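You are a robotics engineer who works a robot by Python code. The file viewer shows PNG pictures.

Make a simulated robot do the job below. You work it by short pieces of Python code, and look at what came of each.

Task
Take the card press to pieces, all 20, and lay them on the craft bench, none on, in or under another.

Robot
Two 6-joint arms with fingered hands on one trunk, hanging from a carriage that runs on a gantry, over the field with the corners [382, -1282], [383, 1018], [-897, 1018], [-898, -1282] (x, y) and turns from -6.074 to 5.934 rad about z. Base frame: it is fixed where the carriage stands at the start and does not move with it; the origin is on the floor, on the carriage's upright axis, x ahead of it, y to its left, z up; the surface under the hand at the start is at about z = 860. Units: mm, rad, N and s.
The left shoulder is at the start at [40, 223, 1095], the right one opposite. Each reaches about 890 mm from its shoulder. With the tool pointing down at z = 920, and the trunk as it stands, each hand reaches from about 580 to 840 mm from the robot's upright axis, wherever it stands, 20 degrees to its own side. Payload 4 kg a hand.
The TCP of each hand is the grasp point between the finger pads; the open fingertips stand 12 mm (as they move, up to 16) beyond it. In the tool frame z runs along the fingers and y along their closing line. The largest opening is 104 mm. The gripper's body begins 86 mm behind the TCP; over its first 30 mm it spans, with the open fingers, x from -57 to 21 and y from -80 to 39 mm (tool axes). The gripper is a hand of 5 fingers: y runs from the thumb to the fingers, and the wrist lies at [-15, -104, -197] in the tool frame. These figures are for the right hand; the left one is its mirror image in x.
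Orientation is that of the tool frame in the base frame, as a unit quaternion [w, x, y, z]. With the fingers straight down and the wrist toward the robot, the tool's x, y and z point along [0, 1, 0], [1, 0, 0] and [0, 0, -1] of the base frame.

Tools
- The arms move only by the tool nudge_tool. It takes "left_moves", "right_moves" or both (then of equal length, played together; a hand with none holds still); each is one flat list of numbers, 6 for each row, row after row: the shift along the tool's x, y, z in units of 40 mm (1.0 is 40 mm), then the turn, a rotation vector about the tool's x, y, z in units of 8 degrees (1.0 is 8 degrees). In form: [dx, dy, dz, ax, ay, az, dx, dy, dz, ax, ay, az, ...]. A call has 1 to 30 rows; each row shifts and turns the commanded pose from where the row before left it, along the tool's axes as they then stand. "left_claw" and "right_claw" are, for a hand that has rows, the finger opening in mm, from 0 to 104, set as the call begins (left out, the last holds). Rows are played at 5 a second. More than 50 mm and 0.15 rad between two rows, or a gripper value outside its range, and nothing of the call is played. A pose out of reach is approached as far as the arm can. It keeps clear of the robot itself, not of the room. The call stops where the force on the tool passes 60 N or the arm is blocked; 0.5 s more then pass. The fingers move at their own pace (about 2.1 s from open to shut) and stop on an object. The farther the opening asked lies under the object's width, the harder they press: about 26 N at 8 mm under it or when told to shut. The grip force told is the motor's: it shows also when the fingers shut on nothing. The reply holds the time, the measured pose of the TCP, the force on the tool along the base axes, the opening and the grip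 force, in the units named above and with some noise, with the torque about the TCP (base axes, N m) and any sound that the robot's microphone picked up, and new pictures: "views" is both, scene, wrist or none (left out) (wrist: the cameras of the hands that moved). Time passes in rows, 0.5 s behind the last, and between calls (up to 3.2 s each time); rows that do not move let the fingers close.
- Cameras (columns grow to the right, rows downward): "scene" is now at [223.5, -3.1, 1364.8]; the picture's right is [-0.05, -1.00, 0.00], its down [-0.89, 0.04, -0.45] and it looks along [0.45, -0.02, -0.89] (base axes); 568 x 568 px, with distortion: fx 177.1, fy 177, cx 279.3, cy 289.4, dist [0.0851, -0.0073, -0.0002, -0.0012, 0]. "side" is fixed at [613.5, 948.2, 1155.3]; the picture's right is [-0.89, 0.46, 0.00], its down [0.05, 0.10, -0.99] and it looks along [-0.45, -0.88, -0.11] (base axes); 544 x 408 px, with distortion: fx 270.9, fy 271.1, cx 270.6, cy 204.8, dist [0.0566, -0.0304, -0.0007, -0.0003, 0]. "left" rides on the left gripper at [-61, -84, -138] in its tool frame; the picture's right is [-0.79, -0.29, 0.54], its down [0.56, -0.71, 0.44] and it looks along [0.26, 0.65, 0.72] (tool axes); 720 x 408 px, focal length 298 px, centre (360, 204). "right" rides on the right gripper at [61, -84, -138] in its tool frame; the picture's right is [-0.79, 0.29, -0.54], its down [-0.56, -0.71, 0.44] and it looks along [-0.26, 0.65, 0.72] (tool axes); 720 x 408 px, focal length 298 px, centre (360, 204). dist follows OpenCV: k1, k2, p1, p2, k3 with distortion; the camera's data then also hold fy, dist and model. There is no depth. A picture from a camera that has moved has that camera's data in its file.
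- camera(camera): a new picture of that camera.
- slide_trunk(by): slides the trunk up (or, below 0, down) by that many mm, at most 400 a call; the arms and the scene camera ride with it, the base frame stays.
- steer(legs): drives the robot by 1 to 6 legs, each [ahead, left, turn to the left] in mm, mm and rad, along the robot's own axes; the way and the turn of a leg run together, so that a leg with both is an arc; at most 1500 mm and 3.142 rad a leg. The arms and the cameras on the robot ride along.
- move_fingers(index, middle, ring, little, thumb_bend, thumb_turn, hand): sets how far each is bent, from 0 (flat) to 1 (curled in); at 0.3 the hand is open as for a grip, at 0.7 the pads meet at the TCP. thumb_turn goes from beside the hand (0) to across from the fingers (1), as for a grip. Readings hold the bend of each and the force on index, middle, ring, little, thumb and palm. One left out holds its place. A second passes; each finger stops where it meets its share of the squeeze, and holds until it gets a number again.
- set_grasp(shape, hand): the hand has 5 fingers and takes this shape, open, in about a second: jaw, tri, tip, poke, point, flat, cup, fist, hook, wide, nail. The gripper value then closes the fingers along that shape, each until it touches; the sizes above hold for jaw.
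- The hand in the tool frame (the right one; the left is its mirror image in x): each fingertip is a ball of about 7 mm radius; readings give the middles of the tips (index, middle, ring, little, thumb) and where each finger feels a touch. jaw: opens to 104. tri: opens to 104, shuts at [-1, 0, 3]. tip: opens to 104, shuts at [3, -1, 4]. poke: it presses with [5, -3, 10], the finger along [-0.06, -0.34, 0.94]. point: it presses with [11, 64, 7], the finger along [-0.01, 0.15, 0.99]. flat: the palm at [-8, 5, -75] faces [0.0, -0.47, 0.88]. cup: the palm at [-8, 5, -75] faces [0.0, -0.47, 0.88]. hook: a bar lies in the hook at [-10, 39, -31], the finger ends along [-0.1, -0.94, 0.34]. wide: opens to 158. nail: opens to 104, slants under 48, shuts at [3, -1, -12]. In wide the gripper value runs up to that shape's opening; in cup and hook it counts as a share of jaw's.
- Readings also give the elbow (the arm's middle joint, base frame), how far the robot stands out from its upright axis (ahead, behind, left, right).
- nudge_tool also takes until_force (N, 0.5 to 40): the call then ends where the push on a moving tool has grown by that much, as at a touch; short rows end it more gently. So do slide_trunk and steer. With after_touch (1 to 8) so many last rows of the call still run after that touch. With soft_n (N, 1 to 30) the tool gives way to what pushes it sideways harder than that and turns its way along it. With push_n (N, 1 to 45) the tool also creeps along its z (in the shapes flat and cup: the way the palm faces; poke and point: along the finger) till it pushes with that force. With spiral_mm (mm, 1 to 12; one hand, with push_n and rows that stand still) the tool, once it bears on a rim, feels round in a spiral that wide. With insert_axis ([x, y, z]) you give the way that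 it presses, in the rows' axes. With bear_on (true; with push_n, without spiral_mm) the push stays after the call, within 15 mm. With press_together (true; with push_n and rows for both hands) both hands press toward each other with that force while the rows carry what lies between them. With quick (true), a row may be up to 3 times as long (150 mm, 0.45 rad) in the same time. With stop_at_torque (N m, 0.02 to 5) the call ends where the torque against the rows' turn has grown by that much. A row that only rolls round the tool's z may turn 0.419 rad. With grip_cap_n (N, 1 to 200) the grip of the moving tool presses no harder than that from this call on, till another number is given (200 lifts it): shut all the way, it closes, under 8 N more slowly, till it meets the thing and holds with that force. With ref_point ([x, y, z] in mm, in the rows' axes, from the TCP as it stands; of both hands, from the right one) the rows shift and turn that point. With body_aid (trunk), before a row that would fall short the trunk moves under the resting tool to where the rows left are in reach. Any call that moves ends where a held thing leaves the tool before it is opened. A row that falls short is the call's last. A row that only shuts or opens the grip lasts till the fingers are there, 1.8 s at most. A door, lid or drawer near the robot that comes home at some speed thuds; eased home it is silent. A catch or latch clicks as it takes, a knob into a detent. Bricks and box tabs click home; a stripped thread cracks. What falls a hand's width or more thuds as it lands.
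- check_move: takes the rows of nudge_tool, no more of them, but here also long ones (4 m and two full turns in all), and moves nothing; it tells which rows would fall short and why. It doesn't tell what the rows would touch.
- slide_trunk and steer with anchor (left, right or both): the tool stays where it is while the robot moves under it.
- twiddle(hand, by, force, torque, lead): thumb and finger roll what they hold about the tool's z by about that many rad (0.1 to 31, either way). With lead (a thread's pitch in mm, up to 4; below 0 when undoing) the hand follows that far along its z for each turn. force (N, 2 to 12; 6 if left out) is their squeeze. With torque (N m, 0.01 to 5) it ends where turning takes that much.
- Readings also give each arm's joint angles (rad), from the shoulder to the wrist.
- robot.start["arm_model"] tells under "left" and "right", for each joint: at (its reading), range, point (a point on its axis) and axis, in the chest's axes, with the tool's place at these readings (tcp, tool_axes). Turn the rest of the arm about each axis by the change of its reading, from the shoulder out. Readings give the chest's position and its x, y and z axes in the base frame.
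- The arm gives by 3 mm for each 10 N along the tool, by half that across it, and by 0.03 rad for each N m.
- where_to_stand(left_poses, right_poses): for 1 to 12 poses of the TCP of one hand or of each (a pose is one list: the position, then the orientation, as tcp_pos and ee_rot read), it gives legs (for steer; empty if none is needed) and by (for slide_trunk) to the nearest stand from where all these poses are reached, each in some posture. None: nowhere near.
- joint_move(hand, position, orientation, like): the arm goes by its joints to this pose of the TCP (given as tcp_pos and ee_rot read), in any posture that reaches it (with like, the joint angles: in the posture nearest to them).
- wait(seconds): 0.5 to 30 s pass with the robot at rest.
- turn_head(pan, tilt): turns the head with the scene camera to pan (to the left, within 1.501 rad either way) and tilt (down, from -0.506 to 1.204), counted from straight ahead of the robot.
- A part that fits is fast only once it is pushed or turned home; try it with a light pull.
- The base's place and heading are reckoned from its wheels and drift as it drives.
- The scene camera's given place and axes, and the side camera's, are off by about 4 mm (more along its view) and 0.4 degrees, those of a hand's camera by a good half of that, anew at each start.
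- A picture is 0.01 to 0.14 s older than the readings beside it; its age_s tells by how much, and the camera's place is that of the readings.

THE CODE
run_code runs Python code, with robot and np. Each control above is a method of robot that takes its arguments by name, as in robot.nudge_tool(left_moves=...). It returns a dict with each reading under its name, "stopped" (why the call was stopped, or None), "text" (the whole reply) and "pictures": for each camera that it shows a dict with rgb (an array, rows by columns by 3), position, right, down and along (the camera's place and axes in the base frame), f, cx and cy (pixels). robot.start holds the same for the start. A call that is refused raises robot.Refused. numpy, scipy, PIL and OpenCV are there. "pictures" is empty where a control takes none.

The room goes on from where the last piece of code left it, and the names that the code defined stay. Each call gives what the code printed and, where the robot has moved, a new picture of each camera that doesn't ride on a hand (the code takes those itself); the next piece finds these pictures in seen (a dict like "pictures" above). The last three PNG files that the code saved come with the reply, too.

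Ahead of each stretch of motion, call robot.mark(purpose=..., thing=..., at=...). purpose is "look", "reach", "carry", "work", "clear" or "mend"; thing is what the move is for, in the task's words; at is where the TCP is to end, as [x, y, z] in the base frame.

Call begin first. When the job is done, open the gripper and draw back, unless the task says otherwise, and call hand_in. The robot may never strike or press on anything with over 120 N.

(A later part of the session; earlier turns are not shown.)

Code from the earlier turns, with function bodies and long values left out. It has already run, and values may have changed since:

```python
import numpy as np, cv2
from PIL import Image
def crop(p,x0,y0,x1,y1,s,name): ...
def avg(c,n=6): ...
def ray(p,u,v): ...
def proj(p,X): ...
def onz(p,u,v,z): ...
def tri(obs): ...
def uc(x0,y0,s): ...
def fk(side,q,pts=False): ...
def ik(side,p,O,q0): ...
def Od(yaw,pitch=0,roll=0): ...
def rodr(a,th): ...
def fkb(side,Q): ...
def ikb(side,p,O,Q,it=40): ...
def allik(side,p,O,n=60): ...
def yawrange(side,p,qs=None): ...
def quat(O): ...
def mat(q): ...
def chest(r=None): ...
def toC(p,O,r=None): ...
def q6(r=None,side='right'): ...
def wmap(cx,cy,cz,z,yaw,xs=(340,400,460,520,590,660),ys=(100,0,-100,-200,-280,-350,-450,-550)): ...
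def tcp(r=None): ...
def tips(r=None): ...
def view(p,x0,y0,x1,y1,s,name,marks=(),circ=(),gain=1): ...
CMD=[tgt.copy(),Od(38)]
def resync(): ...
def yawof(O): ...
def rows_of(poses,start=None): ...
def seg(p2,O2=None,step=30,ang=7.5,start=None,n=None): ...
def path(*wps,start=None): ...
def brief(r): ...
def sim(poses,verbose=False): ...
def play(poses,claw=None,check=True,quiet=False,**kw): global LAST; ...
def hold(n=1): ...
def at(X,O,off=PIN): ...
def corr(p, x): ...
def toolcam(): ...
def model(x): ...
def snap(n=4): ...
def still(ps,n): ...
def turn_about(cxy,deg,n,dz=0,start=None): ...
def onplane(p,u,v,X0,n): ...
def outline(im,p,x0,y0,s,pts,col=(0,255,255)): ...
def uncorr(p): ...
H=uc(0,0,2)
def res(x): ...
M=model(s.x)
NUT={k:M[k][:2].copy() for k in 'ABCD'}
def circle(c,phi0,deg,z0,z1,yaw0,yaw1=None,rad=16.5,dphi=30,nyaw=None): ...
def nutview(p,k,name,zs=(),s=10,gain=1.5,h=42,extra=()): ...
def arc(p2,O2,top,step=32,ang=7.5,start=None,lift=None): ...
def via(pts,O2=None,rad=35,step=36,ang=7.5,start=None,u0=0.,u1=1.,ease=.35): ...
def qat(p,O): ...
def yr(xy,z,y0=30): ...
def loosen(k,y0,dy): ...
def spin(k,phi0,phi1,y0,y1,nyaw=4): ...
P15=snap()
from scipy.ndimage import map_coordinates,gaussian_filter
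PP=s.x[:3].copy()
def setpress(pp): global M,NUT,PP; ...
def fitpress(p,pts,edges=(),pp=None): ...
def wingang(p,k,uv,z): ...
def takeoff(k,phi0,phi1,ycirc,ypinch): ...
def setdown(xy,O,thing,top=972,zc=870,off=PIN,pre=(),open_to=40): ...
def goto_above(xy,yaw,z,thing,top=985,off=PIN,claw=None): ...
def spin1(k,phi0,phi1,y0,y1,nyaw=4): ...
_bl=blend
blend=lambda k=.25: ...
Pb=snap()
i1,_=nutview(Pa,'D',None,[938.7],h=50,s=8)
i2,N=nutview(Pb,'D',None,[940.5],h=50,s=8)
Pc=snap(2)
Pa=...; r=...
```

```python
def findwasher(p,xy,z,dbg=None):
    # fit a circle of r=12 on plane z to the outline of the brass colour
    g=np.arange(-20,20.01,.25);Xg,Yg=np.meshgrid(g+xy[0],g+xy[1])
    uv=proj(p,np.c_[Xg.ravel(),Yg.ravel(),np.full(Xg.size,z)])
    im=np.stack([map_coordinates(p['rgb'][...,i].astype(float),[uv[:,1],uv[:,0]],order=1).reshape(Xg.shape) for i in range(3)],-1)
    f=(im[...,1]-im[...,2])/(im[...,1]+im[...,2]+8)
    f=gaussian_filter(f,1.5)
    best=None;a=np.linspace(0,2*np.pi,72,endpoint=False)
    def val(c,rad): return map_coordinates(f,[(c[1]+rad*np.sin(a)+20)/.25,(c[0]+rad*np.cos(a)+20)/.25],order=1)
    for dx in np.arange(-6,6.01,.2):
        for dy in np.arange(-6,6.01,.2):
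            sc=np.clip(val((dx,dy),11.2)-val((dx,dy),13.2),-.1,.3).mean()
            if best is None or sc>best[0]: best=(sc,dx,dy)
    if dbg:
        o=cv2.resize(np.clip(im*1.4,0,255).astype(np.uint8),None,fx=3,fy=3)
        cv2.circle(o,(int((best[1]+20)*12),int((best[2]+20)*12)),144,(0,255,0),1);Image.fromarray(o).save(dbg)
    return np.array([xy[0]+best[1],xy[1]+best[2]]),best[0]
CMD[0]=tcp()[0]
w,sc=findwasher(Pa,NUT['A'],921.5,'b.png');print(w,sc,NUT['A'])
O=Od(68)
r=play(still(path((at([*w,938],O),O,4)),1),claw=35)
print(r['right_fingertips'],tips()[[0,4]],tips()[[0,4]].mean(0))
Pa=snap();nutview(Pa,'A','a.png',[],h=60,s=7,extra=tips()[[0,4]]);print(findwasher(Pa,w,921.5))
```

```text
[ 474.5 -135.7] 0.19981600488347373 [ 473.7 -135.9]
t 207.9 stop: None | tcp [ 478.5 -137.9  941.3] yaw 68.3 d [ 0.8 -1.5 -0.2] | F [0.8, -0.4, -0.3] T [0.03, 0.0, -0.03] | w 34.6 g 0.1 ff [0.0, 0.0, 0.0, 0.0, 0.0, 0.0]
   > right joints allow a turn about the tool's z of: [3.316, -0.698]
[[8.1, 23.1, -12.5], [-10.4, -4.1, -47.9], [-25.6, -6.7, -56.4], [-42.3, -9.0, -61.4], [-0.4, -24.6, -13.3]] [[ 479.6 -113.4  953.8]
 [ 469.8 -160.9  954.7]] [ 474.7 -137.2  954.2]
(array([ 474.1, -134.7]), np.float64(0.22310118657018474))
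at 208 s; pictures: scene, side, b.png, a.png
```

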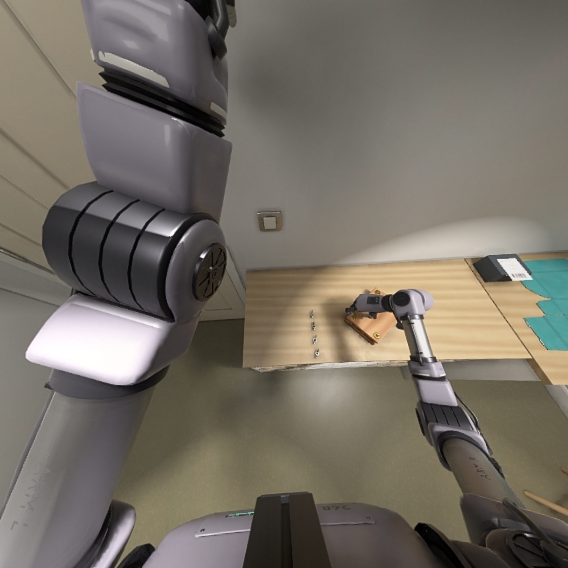

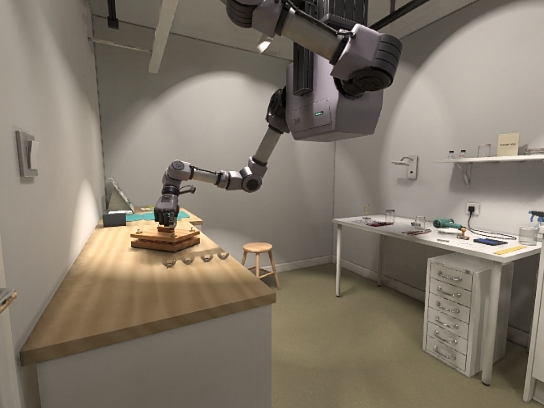

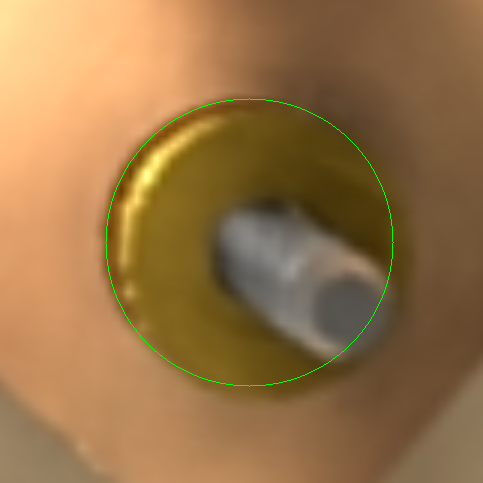

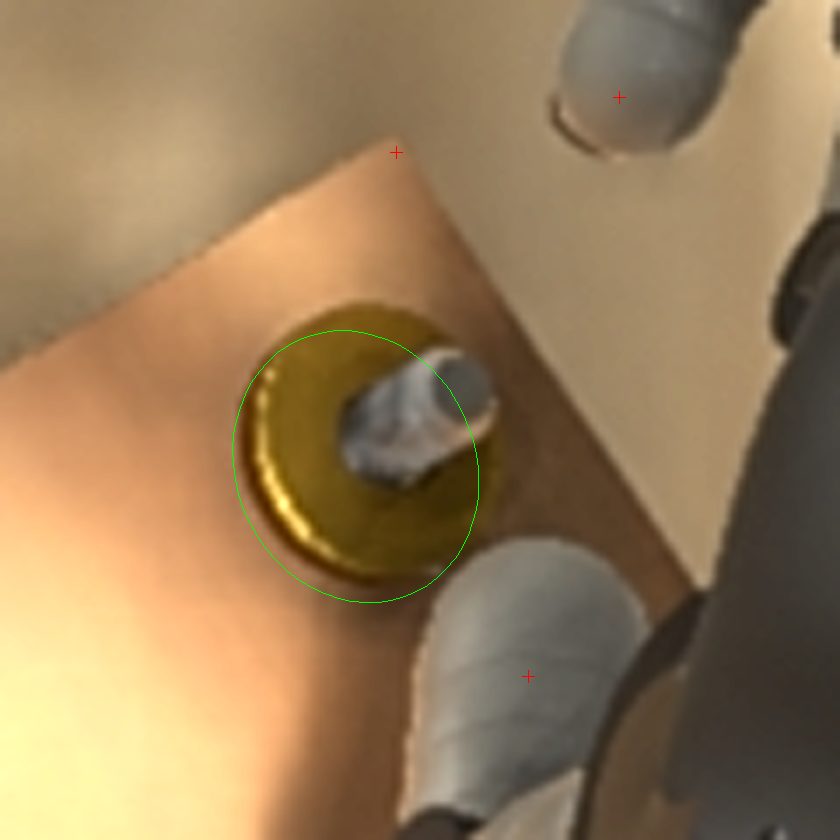

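```python
NAIL=np.array([3.6,-.7,-13.])
_bl(.6)
w=np.array([474.8,-135.5])
robot.mark(purpose='reach',thing='washer',at=[*w,914])
r=play(path((at([*w,931.5],O,NAIL),O,8)))
r=play(hold(3),push_n=3);print(tips()[[0,4]])
r=play(hold(5),claw=0,grip_cap_n=5,push_n=3);print(r['right_fingertips'],tips()[[0,4]])
Pa=snap();nutview(Pa,'A','a.png',[],h=60,s=7,extra=tips()[[0,4]]);
```

```text
t 209.0 stop: None | tcp [ 477.4 -134.5  918.7] yaw 68.3 d [-1.   1.7  0.2] | F [0.5, -0.1, -0.2] T [0.01, -0.01, 0.0] | w 35.8 g 0.0 ff [0.1, 0.0, 0.0, 0.0, 0.0, 0.0]
   > right joints allow a turn about the tool's z of: [3.491, -0.873]
t 210.0 stop: None | tcp [ 478.1 -135.5  915.4] yaw 68.3 d [-0.3  0.7 -3.1] | F [-0.7, -0.6, 0.3] T [0.01, -0.01, 0.03] | w 35.8 g 0.1 ff [0.0, 0.0, 0.1, 0.1, 0.1, 0.1]
   > right_mean force: [0.1, -0.1, -0.07]
   > right joints allow a turn about the tool's z of: [3.665, -0.873]
[[ 480.2 -110.7  926.9]
 [ 467.4 -159.4  928.9]]
t 212.7 stop: None | tcp [ 478.4 -135.1  915. ] yaw 68.3 d [ 0.3  0.4 -0.4] | F [-1.3, 2.5, 3.6] T [0.04, 0.01, 0.03] | w 16.5 g 5.4 ff [6.5, 0.0, 0.1, 0.1, 3.9, 0.0]
   > right_mean force: [-0.73, 2.23, 3.42]
   > right_touch: [[4.8, 9.3, -5.6], -, -, -, [-2.3, -11.8, -6.1]]
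   > right joints allow a turn about the tool's z of: [3.665, -0.873]
[[6.9, 13.7, -12.1], [-9.9, -2.6, -57.1], [-27.1, -5.3, -63.9], [-42.5, -7.5, -69.1], [0.3, -18.5, -12.6]] [[ 477.1 -119.8  927.1]
 [ 471.3 -152.2  927.6]]
at 213 s; pictures: scene, side, a.png
```

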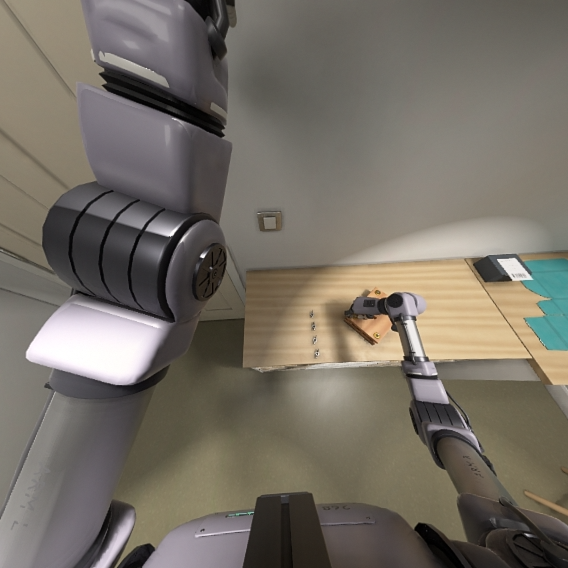

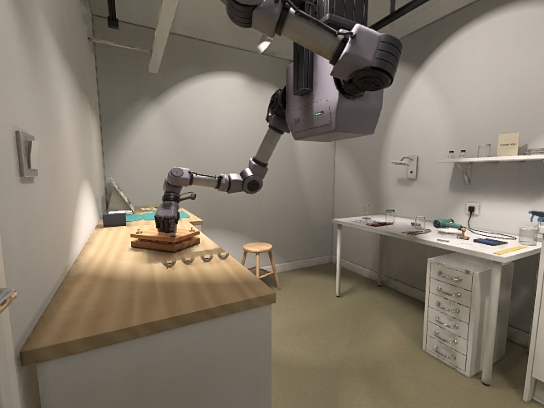

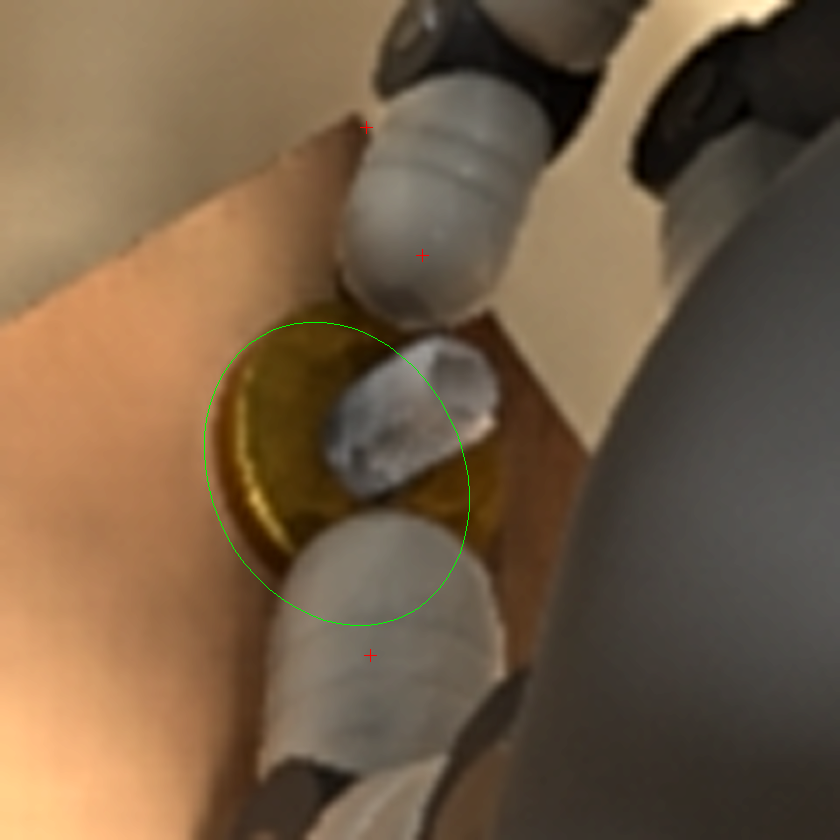

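```python
robot.mark(purpose='carry',thing='washer',at=[510,-18,856])
r=play(path((CMD[0]+[-.1,.5,4],None,5),(CMD[0]+[-.1,.5,28],None,8)))
print(r['right_fingertips'])
Pa=snap();nutview(Pa,'A','a.png',[],h=70,s=6);
```

```text
t 214.0 stop: None | tcp [ 476.9 -135.2  941.8] yaw 68.3 d [-1.4 -0.6 -1.2] | F [0.8, 0.0, -0.4] T [-0.04, 0.01, -0.01] | w 15.8 g 5.3 ff [4.2, 0.1, 0.0, 0.0, 4.3, 0.0]
   > right_touch: [[3.6, 8.4, -5.7], -, -, -, [-3.3, -11.7, -6.5]]
   > right joints allow a turn about the tool's z of: [3.316, -0.698]
[[6.8, 13.2, -11.7], [-9.9, -2.6, -57.1], [-27.1, -5.3, -63.9], [-42.5, -7.5, -69.1], [0.3, -18.5, -12.6]]
at 214 s; pictures: scene, side, a.png
```

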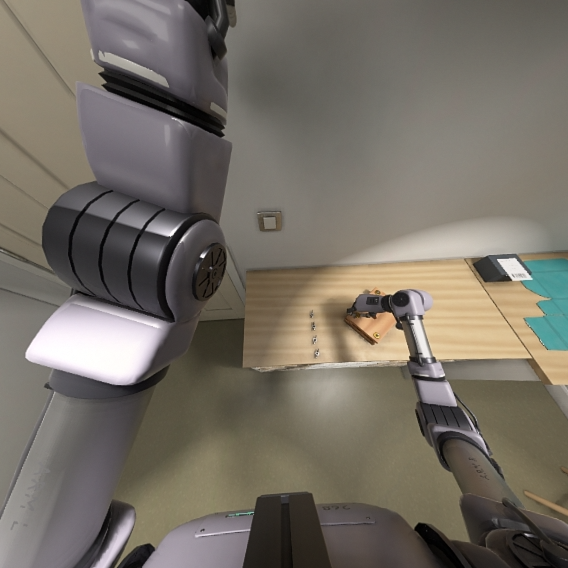

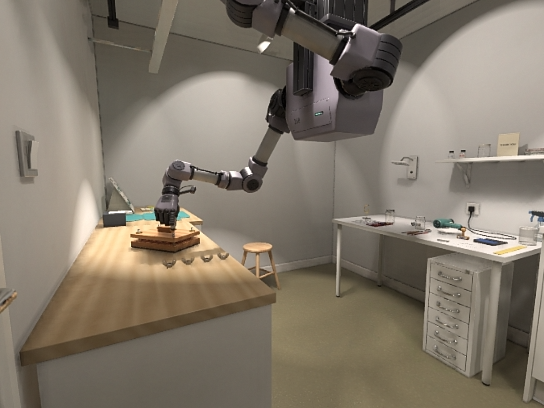

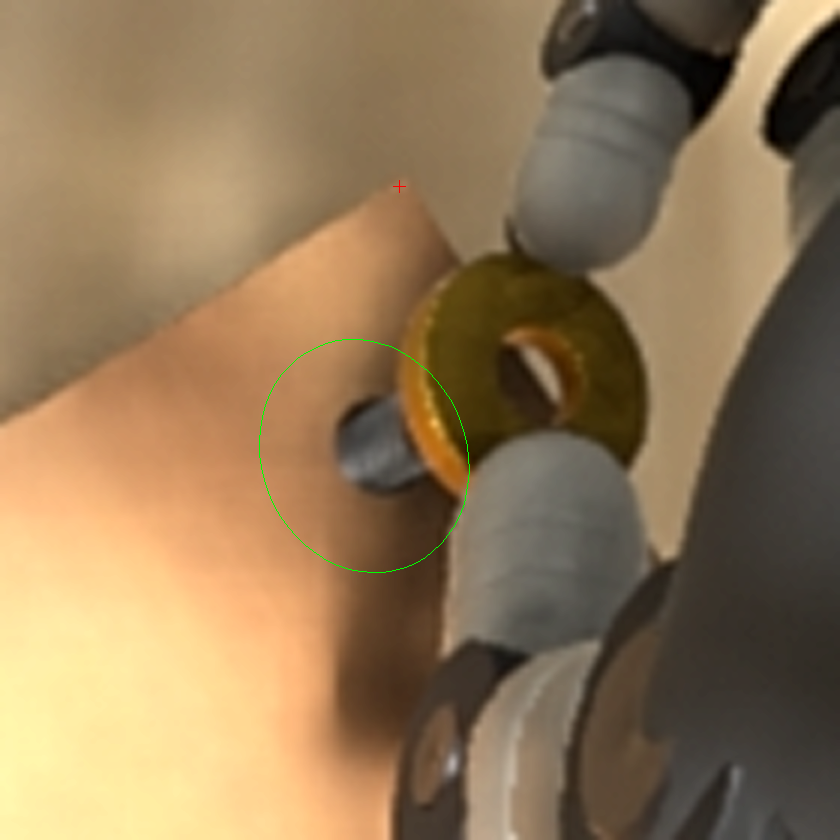

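```python
SPOT_W=[(508,-25),(452,-25),(396,-25),(340,-25)]
def goto_washer(k,yaw,top=968):
    O=Od(yaw)
    robot.mark(purpose='reach',thing='washer',at=[*NUT[k],914])
    ps=via([[*CMD[0][:2],top-13],at([*NUT[k],top],O,NAIL),at([*NUT[k],952],O,NAIL)],O,rad=50,u0=.15)
    r=play(ps);p=snap();CMD[0]=tcp()[0]
    return p
def washer_down(xy,yaw,top=965,pre=()):
    O=Od(yaw)
    robot.mark(purpose='carry',thing='washer',at=[*xy,856])
    ps=via([[*CMD[0][:2],max(top-13,CMD[0][2]+2)],*pre,at([*xy,top-12],O,NAIL),at([*xy,880],O,NAIL)],O,rad=50,step=28,u0=.1,u1=.9)
    r=play(ps);blend()
    if r['stopped'] or r['right_width']<10: print('LOST?');return r
    r=play(path((at([*xy,872],O,NAIL),O,4),(at([*xy,861],O,NAIL),O,1.2)),until_force=2.5)
    print('down at',tips()[[0,4]].mean(0))
    if not r['stopped']: return r
    robot.mark(purpose='clear',thing='washer',at=[*xy,930])
    return play(hold(2),claw=35,quiet=True)
r=washer_down(SPOT_W[0],28,top=958)
Pd=snap(2);view(Pd,240,150,480,390,3,'b.png',gain=1.5)
if r['right_width']>28:
    Pa=goto_washer('B',-10)
    w,sc=findwasher(Pa,NUT['B'],921.5,'c.png');print(w,sc,NUT['B'])
    nutview(Pa,'B','a.png',[],h=60,s=6,extra=tips()[[0,4]])
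```

```text
t 216.2 stop: None | tcp [509.5 -29.2 863.2] yaw 28.0 d [-0.8 -1.4 -3.8] | F [0.7, 0.3, 0.0] T [0.02, 0.01, 0.02] | w 15.7 g 5.2 ff [4.2, 0.0, 0.0, 0.0, 4.2, 0.1]
   > right_touch: [[2.5, 8.7, -5.5], -, -, -, [-3.5, -12.0, -5.7]]
   > right joints allow a turn about the tool's z of: [0.873, -2.094]
t 217.6 stop: stopped in row 5 (right hand): the force on the tool changed by as much as was asked; the commanded pose now lies on the row's line, as far along as the tool got | tcp [511.5 -28.7 858.4] yaw 28.0 d [ 1.2 -0.9 10.4] | F [-1.1, -0.5, 0.4] T [0.03, 0.0, -0.01] | w 15.7 g 5.3 ff [5.0, 0.0, 0.0, 0.0, 4.9, 0.0]
   > right_touch: [[4.9, 8.9, -6.7], -, -, -, [-2.4, -13.6, -5.8]]
   > right joints allow a turn about the tool's z of: [0.873, -1.92]
   > stopped in row 5 (right hand): the force on the tool changed by as much as was asked; the commanded pose now lies on the row's line, as far along as the tool got
down at [507.4 -26.6 870.9]
t 221.8 stop: None | tcp [ 586.9 -273.1  937.4] yaw -10.3 d [-1.7 -0.2 -1.6] | F [0.2, 0.6, 0.5] T [0.04, 0.04, -0.01] | w 35.4 g 0.0 ff [0.0, 0.0, 0.0, 0.0, 0.1, 0.0]
   > right joints allow a turn about the tool's z of: [1.745, -1.047]
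[ 586.6 -270.1] 0.23304942270715598 [ 588.6 -269.3]
at 222 s; pictures: scene, side, b.png, c.png, a.png
```

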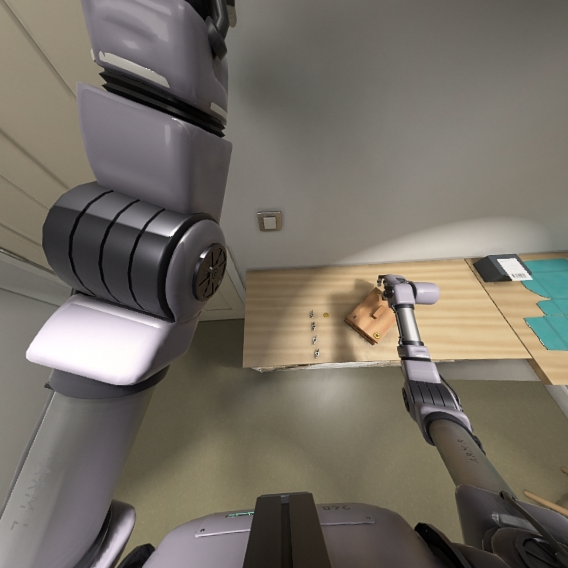

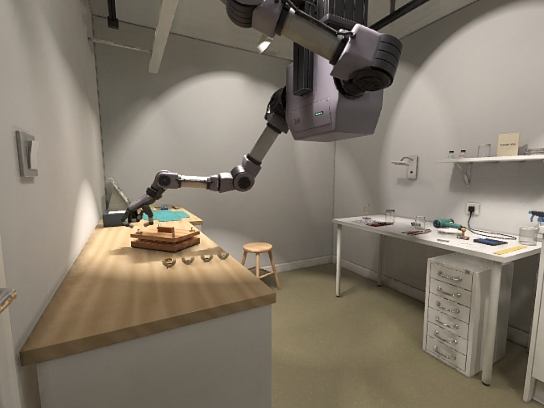

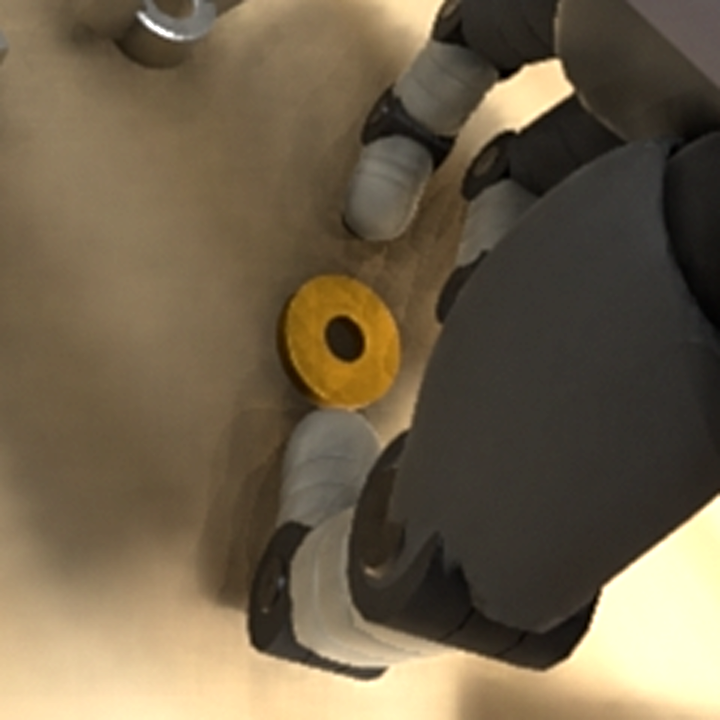

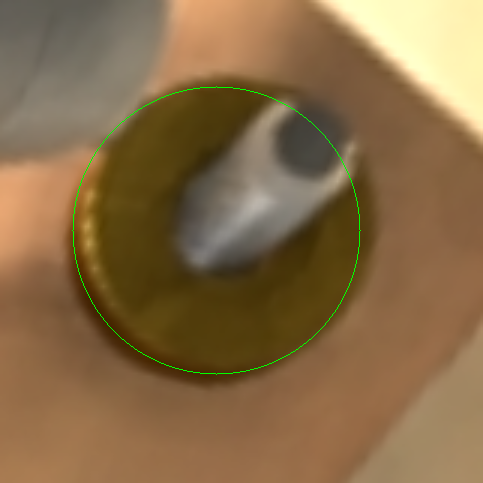

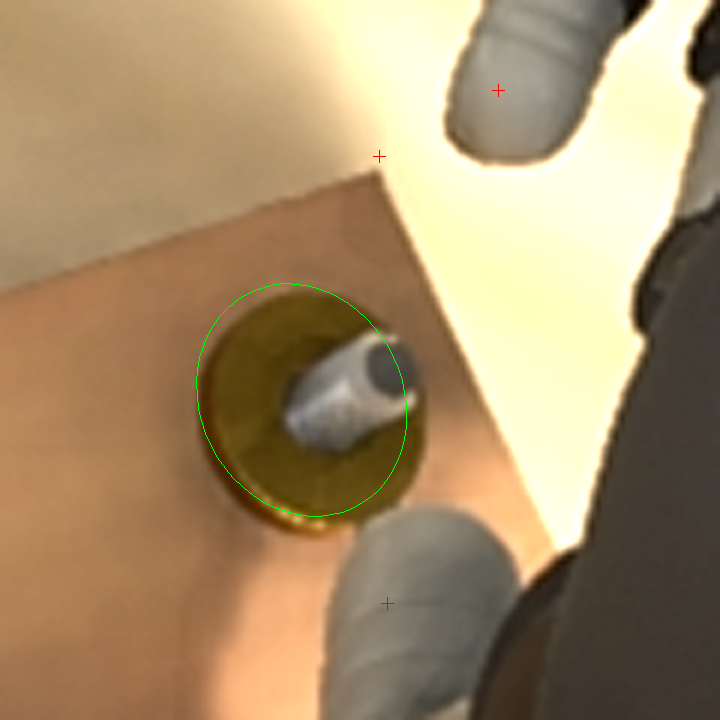

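```python
X=onz(Pd,*uc(240,150,3)(343,338),865.5);print(Od(28).T@(X-np.array([511.5,-28.7,858.4])))
NAIL=np.array([3.4,-1.3,-13.])
def away(p,w): 
    d=w-p['position'][:2];return w+.6*d/np.linalg.norm(d)
def washer_pick(w,yaw):
    O=Od(yaw)
    r=play(path((at([*w,929.5],O,NAIL),O,8)),quiet=True)
    r=play(hold(3),push_n=3)
    r=play(hold(5),claw=0,grip_cap_n=5,push_n=3)
    if not 12<r['right_width']<21: return r,False
    robot.mark(purpose='carry',thing='washer',at=[*w,943])
    f=np.array(r['right_mean force'])*[.2,.2,0]
    r=play(path((CMD[0]+f+[0,0,4],None,5),(CMD[0]+f+[0,0,28],None,8)))
    return r,(12<r['right_width']<21 and r['right_finger forces'][0]>2)
r,ok=washer_pick(away(Pa,w),-10)
Pc=snap(2);nutview(Pc,'B','b.png',[],h=70,s=5);print(ok)
```

```text
[ 2.1 -2.6 -7.1]
t 223.8 stop: None | tcp [ 586.5 -273.9  912.9] yaw -10.1 d [-1.2  0.1 -3.6] | F [-0.4, 0.5, 1.9] T [-0.02, 0.01, -0.03] | w 35.4 g 0.0 ff [1.0, 0.1, 0.1, 0.0, 1.4, 0.0]
   > right_mean force: [0.24, -0.03, 0.62]
   > right_touch: [[11.9, 19.1, -5.4], -, -, -, [5.0, -20.0, -4.8]]
   > right joints allow a turn about the tool's z of: [1.745, -0.873]
t 225.3 stop: None | tcp [ 588.6 -273.3  911.3] yaw -10.1 d [ 2.1  0.6 -1.6] | F [1.6, -0.5, 1.0] T [0.01, 0.03, -0.01] | w 19.5 g 4.9 ff [4.6, 0.0, 0.0, 0.0, 3.6, 0.0]
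   > right_mean force: [-0.05, -0.1, 2.78]
   > right_touch: [[5.7, 9.5, -9.0], -, -, -, [3.9, -13.9, -7.3]]
   > right joints allow a turn about the tool's z of: [1.571, -0.873]
t 226.5 stop: None | tcp [ 587.1 -273.9  939.4] yaw -10.1 d [-1.5 -0.6  0.1] | F [-0.6, 0.0, -0.3] T [0.0, 0.03, -0.01] | w 17.2 g 5.4 ff [3.7, 0.0, 0.0, 0.1, 3.6, 0.0]
   > right_touch: [[6.0, 10.2, -5.8], -, -, -, [2.5, -13.9, -4.5]]
   > right joints allow a turn about the tool's z of: [1.745, -1.047]
True
at 227 s; pictures: scene, side, b.png
```

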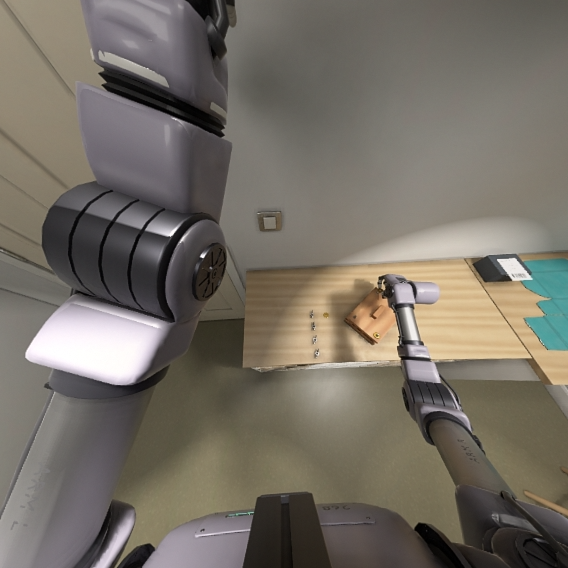

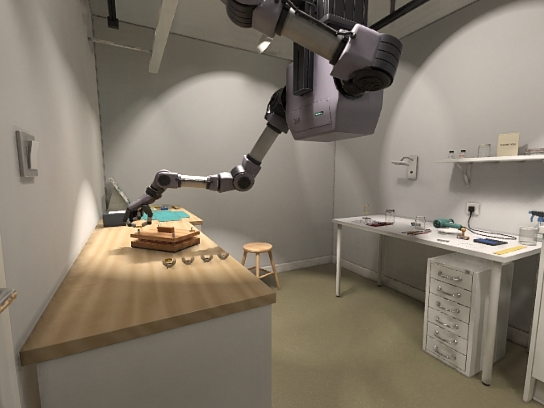

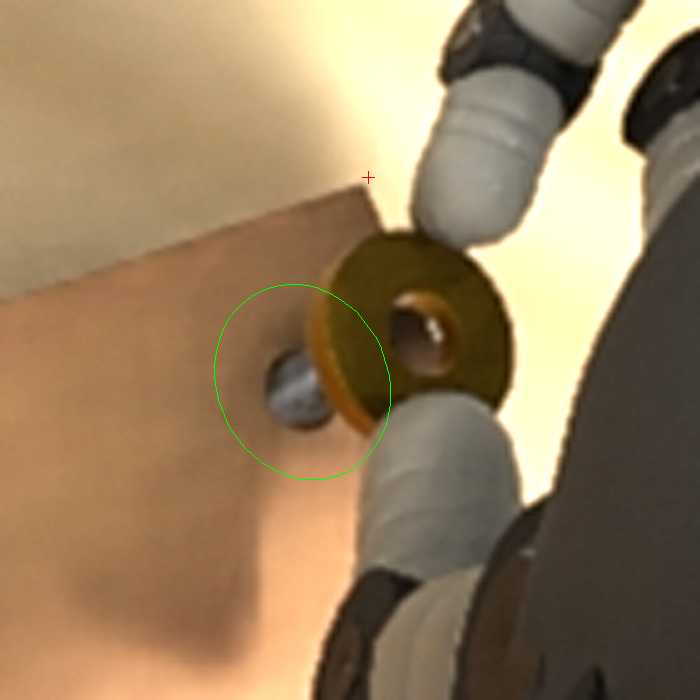

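```python
r=washer_down(SPOT_W[1],28,top=970)
if r['right_width']>28:
    Pa=goto_washer('C',-10,top=975)
    w,sc=findwasher(Pa,NUT['C'],921.5,'c.png');print(w,sc,NUT['C'])
    if sc>.15 and np.linalg.norm(w-NUT['C'])<4:
        r,ok=washer_pick(away(Pa,w),-10)
        Pc=snap(2);nutview(Pc,'C','b.png',[],h=70,s=5);print(ok)
```

```text
t 229.8 stop: None | tcp [454.1 -27.1 866.4] yaw 28.0 d [-0.6  0.3 -0.6] | F [-0.7, 0.7, -0.4] T [0.0, -0.01, 0.0] | w 17.2 g 5.3 ff [3.4, 0.1, 0.0, 0.1, 3.4, 0.0]
   > right_touch: [[5.7, 10.4, -6.4], -, -, -, [2.3, -13.5, -5.6]]
   > right joints allow a turn about the tool's z of: [0.698, -1.745]
t 231.8 stop: stopped in row 7 (right hand): the force on the tool changed by as much as was asked; the commanded pose now lies on the row's line, as far along as the tool got | tcp [455.6 -27.1 856. ] yaw 28.0 d [0.9 0.3 8. ] | F [0.2, -0.6, 0.0] T [-0.02, 0.01, -0.01] | w 17.6 g 4.7 ff [4.2, 0.1, 0.0, 0.0, 3.8, 0.0]
   > right_touch: [[6.3, 9.2, -6.2], -, -, -, [4.8, -15.7, -5.5]]
   > right joints allow a turn about the tool's z of: [0.698, -2.269]
   > stopped in row 7 (right hand): the force on the tool changed by as much as was asked; the commanded pose now lies on the row's line, as far along as the tool got
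down at [451.3 -24.1 868.2]
t 236.2 stop: None | tcp [ 503.9 -343.7  941.9] yaw -9.7 d [-2.9 -0.6  2.9] | F [-0.4, 0.0, 0.1] T [-0.01, -0.01, 0.0] | w 35.5 g 0.0 ff [0.0, 0.2, 0.0, 0.0, 0.1, 0.1]
   > right joints allow a turn about the tool's z of: [2.269, -1.222]
[ 507.1 -340.3] 0.23620559367538643 [ 506.1 -339.5]
t 238.3 stop: None | tcp [ 510.2 -345.8  912.9] yaw -9.7 d [ 2.  -1.5 -3.6] | F [0.1, 0.1, 2.0] T [0.0, 0.01, -0.01] | w 35.3 g 0.0 ff [1.2, 0.1, 0.0, 0.0, 0.7, 0.0]
   > right_mean force: [0.11, -0.27, 0.25]
   > right_touch: [[11.5, 19.3, -4.8], -, -, -, [5.3, -21.2, -5.0]]
   > right joints allow a turn about the tool's z of: [2.094, -1.047]
t 240.0 stop: None | tcp [ 510.6 -345.   912.9] yaw -9.7 d [0.4 0.8 0. ] | F [-2.0, 1.4, 5.6] T [0.05, 0.03, 0.02] | w 18.3 g 5.4 ff [6.9, 0.1, 0.1, 0.1, 10.1, 0.0]
   > right_mean force: [0.61, 0.26, 3.11]
   > right_touch: [[7.3, 5.9, -8.4], -, -, -, [4.9, -18.0, -6.0]]
   > right joints allow a turn about the tool's z of: [2.094, -1.047]
t 241.2 stop: None | tcp [ 509.2 -344.8  940.5] yaw -9.7 d [-1.5  0.1 -0.4] | F [0.4, 0.1, -0.2] T [0.01, 0.01, -0.01] | w 16.6 g 5.2 ff [5.3, 0.0, 0.1, 0.1, 5.1, 0.0]
   > right_touch: [[7.6, 6.0, -6.6], -, -, -, [3.4, -16.9, -5.8]]
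   > right joints allow a turn about the tool's z of: [2.269, -1.222]
True
at 241 s; pictures: scene, side, c.png, b.png
```

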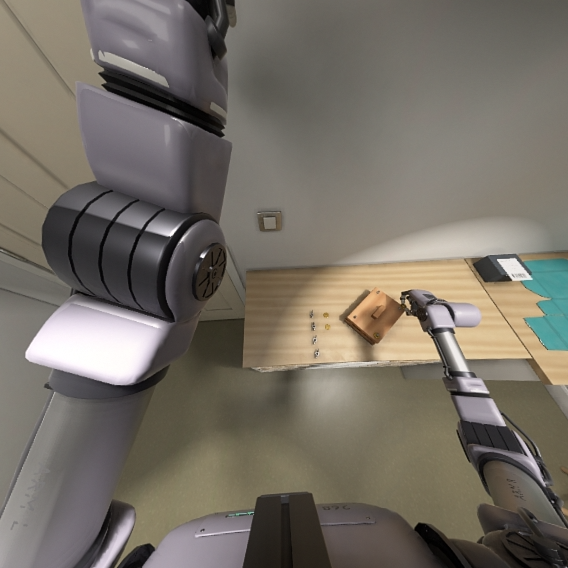

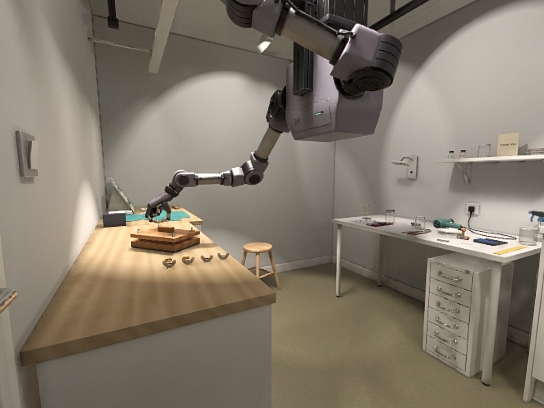

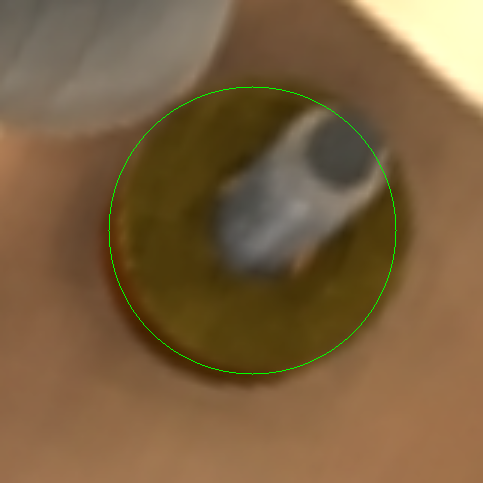

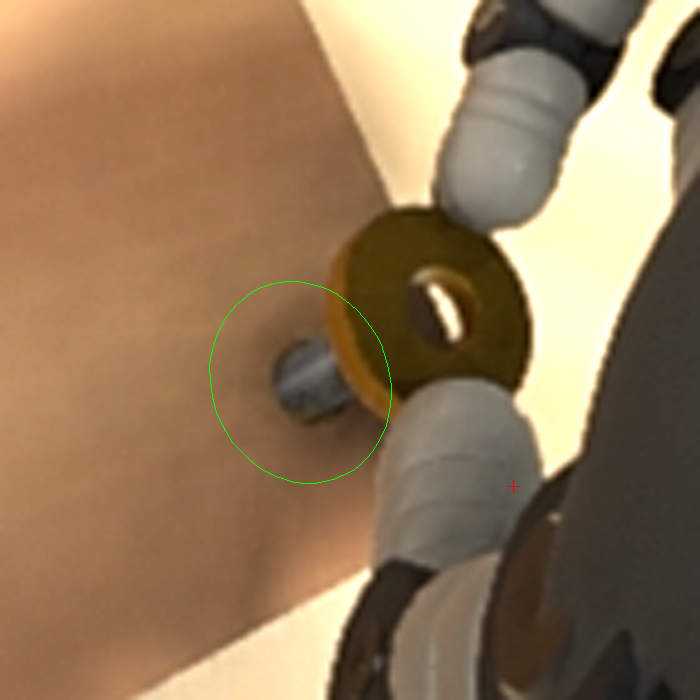

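```python
r=washer_down(SPOT_W[2],28,top=975)
def goto_washer(k,yaw,top=968):
    O=Od(yaw)
    robot.mark(purpose='reach',thing='washer',at=[*NUT[k],914])
    ps=via([[*CMD[0][:2],top-13],at([*NUT[k],top],O,NAIL),at([*NUT[k],952],O,NAIL)],O,rad=50,u0=.15)
    r=play(ps);p=snap();_bl(.6)
    return p
if r['right_width']>28:
    Pa=goto_washer('D',66,top=968)
    w,sc=findwasher(Pa,NUT['D'],921.5,'c.png');print(w,sc,NUT['D'])
    if sc>.15 and np.linalg.norm(w-NUT['D'])<4:
        r,ok=washer_pick(away(Pa,w),66)
        Pc=snap(2);Image.fromarray(cv2.resize(Pc['rgb'],None,fx=2,fy=2)).save('b.png');print(ok)
```

```text
t 244.9 stop: None | tcp [398.8 -26.9 864.7] yaw 27.7 d [ 0.1  0.5 -2.3] | F [-0.4, -0.7, -0.6] T [0.04, 0.0, -0.02] | w 16.6 g 5.0 ff [5.0, 0.0, 0.0, 0.1, 4.8, 0.0]
   > right_touch: [[7.2, 6.8, -5.5], -, -, -, [4.4, -16.2, -4.6]]
   > right joints allow a turn about the tool's z of: [0.524, -1.571]
t 246.8 stop: stopped in row 7 (right hand): the force on the tool changed by as much as was asked; the commanded pose now lies on the row's line, as far along as the tool got | tcp [398.7 -27.1 856.1] yaw 27.7 d [-0.   0.3  8.1] | F [-0.7, 0.6, 0.1] T [-0.01, -0.01, 0.03] | w 16.8 g 5.0 ff [5.4, 0.0, 0.1, 0.1, 5.2, 0.1]
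   > right_touch: [[6.5, 6.6, -6.9], -, -, -, [4.6, -17.0, -5.4]]
   > right joints allow a turn about the tool's z of: [0.698, -1.745]
   > stopped in row 7 (right hand): the force on the tool changed by as much as was asked; the commanded pose now lies on the row's line, as far along as the tool got
down at [392.4 -26.5 868.3]
t 250.4 stop: None | tcp [ 398.7 -206.3  938.5] yaw 65.9 d [ 2.6 -1.7 -0.5] | F [1.1, -0.1, -0.1] T [0.0, -0.03, 0.0] | w 35.7 g 0.0 ff [0.0, 0.0, 0.0, 0.0, 0.0, 0.0]
   > right joints allow a turn about the tool's z of: [3.316, -0.873]
[ 392.7 -205.2] 0.22343549744305916 [ 392.5 -204.4]
t 252.3 stop: None | tcp [ 396.9 -203.9  912.8] yaw 66.1 d [ 0.1  1.2 -3.7] | F [-0.2, -0.1, -0.9] T [0.04, -0.02, 0.02] | w 35.7 g 0.0 ff [0.0, 0.0, 0.0, 0.1, 0.1, 0.1]
   > right_mean force: [0.06, -0.05, -0.19]
   > right joints allow a turn about the tool's z of: [3.316, -0.873]
t 254.6 stop: None | tcp [ 397.4 -203.9  912.9] yaw 66.1 d [0.5 0.  0.1] | F [-0.1, 2.5, 2.8] T [-0.01, 0.02, -0.01] | w 16.8 g 5.2 ff [5.3, 0.1, 0.0, 0.0, 3.9, 0.0]
   > right_mean force: [-0.25, 1.41, 2.8]
   > right_touch: [[8.0, 8.2, -8.0], -, -, -, [-0.2, -13.7, -8.2]]
   > right joints allow a turn about the tool's z of: [3.316, -0.873]
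t 255.8 stop: None | tcp [ 395.8 -203.8  940.3] yaw 66.2 d [-1.5 -0.2 -0.6] | F [-0.3, -0.4, -0.1] T [0.0, -0.01, -0.02] | w 15.8 g 4.7 ff [3.7, 0.1, 0.0, 0.0, 3.6, 0.1]
   > right_touch: [[5.5, 8.5, -5.9], -, -, -, [-1.7, -14.2, -5.4]]
   > right joints allow a turn about the tool's z of: [3.142, -0.873]
True
at 256 s; pictures: scene, side, c.png, b.png
```

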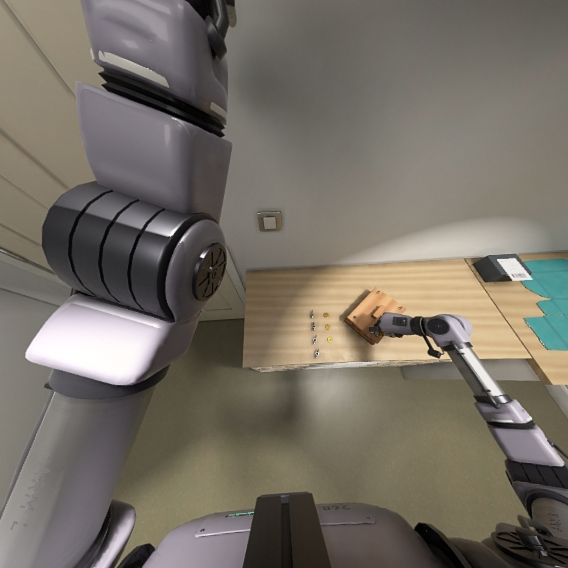

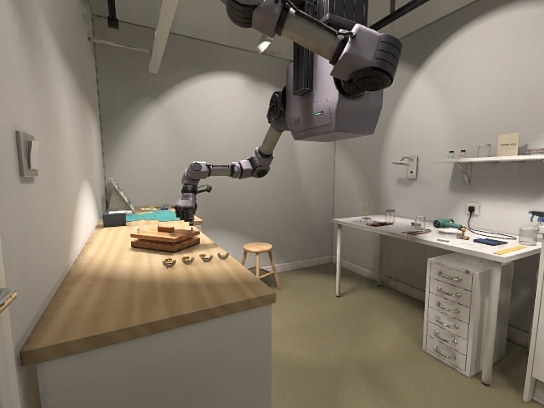

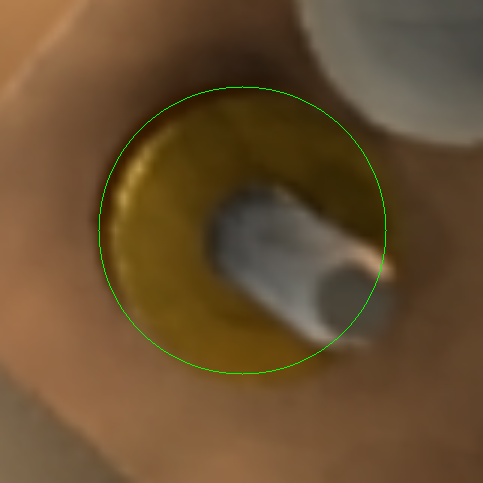

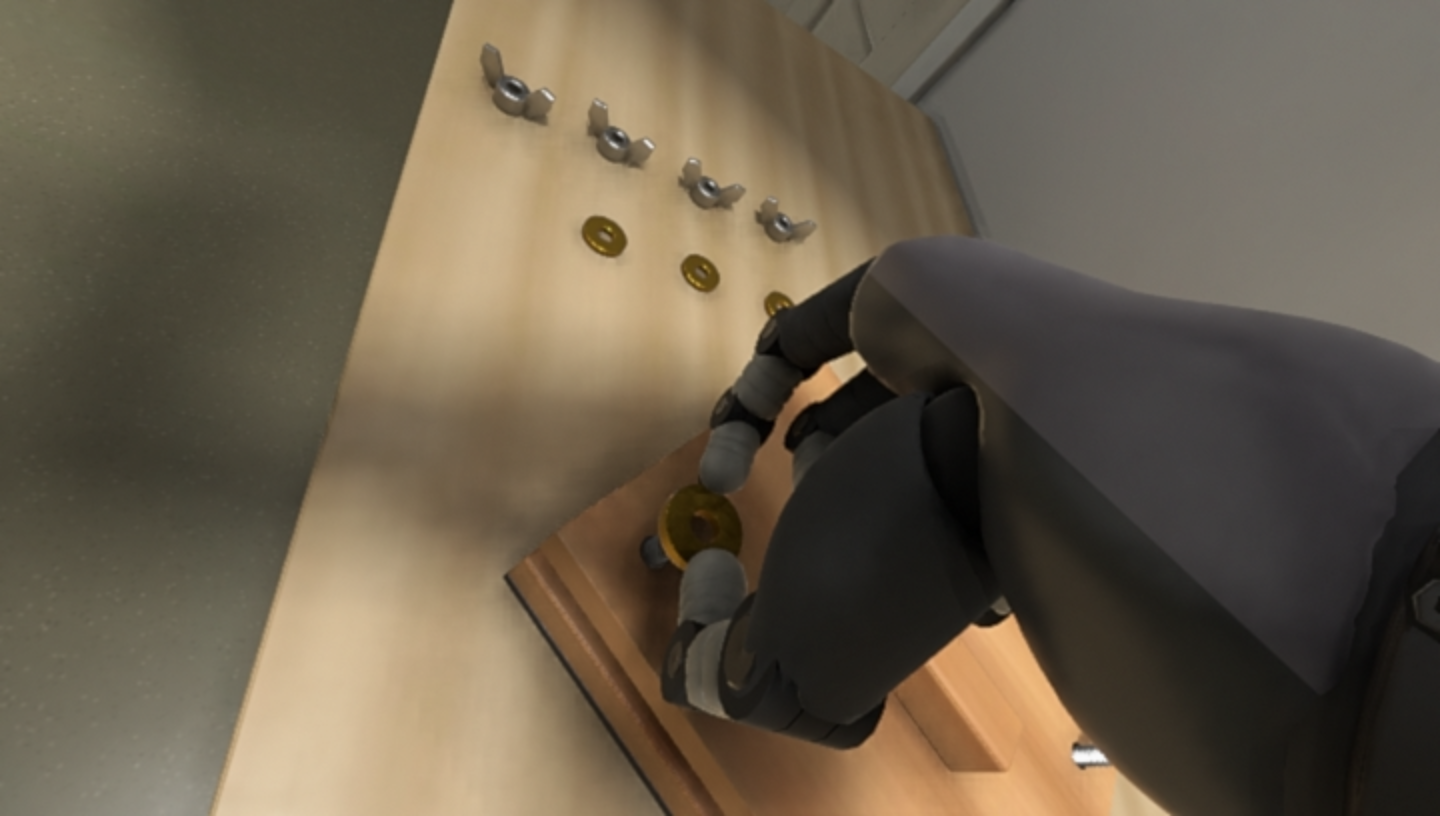

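```python
r=washer_down(SPOT_W[3],32,top=958)
if r['right_width']>28:
    yawH=np.degrees(PP[2])+90
    O=Od(yawH);JAW=np.array([-4,0,3.])
    robot.mark(purpose='reach',thing='top plate (handle)',at=[*PP[:2],934])
    ps=via([[*CMD[0][:2],950],at([*PP[:2],978],O,JAW)],O,rad=70,u0=.15)
    r=play(ps);_bl(.5)
    r=robot.set_grasp(shape='jaw',hand='right');LAST=r;brief(r)
    Pa=snap()
    im=view(Pa,0,0,720,408,2,None,gain=1.2)
    outline(im,Pa,0,0,2,[M[k] for k in ['cA','cB','cC','cD']]);Image.fromarray(im).save('a.png')
print([onz(P15,*H(*uv),940) for uv in [(197,455),(500,545),(473,620),(135,535)]],onz(P15,*H(150,568),920),onz(P15,*H(452,637),920))
```

```text
t 258.1 stop: None | tcp [340.6 -28.  865.5] yaw 31.8 d [-2.3 -0.8 -1.5] | F [0.3, 0.4, 0.5] T [0.02, 0.01, 0.04] | w 14.5 g 5.2 ff [4.6, 0.0, 0.1, 0.0, 4.5, 0.1]
   > right_touch: [[6.0, 6.7, -5.0], -, -, -, [-0.9, -14.3, -5.2]]
   > right joints allow a turn about the tool's z of: [0.524, -1.571]
t 259.8 stop: stopped in row 6 (right hand): the force on the tool changed by as much as was asked; the commanded pose now lies on the row's line, as far along as the tool got | tcp [342.7 -27.3 856.8] yaw 32.0 d [-0.2 -0.1  8.8] | F [0.1, -0.6, 0.3] T [0.02, 0.02, -0.01] | w 14.6 g 5.0 ff [4.8, 0.1, 0.1, 0.0, 5.2, 0.0]
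   > right_touch: [[4.2, 7.1, -5.9], -, -, -, [0.3, -14.0, -5.9]]
   > right joints allow a turn about the tool's z of: [0.524, -1.571]
   > stopped in row 6 (right hand): the force on the tool changed by as much as was asked; the commanded pose now lies on the row's line, as far along as the tool got
down at [337.5 -25.9 869.7]
t 263.7 stop: None | tcp [ 485.7 -235.4  982.6] yaw 40.4 d [-1.6 -0.6  1.6] | F [-0.3, -0.2, -0.2] T [0.0, 0.0, 0.01] | w 34.7 g 0.0 ff [0.0, 0.1, 0.1, 0.0, 0.0, 0.0]
   > right joints allow a turn about the tool's z of: [2.793, -1.047]
t 264.6 stop: None | tcp [ 485.9 -235.6  982.6] yaw 40.5 d [-0.6 -0.5  0.8] | F [0.4, 0.6, 0.3] T [0.0, 0.0, 0.0] | w 95.8 g 0.1 ff [0.0, 0.1, 0.0, 0.0, 0.0, 0.0]
[array([ 475.6, -205.1,  940. ]), array([ 520.4, -256.8,  940. ]), array([ 505.1, -269.3,  940. ]), array([ 460.6, -217.1,  940. ])] [ 460.1 -218.8  920. ] [ 504.1 -269.7  920. ]
at 265 s; pictures: scene, side, a.png
```

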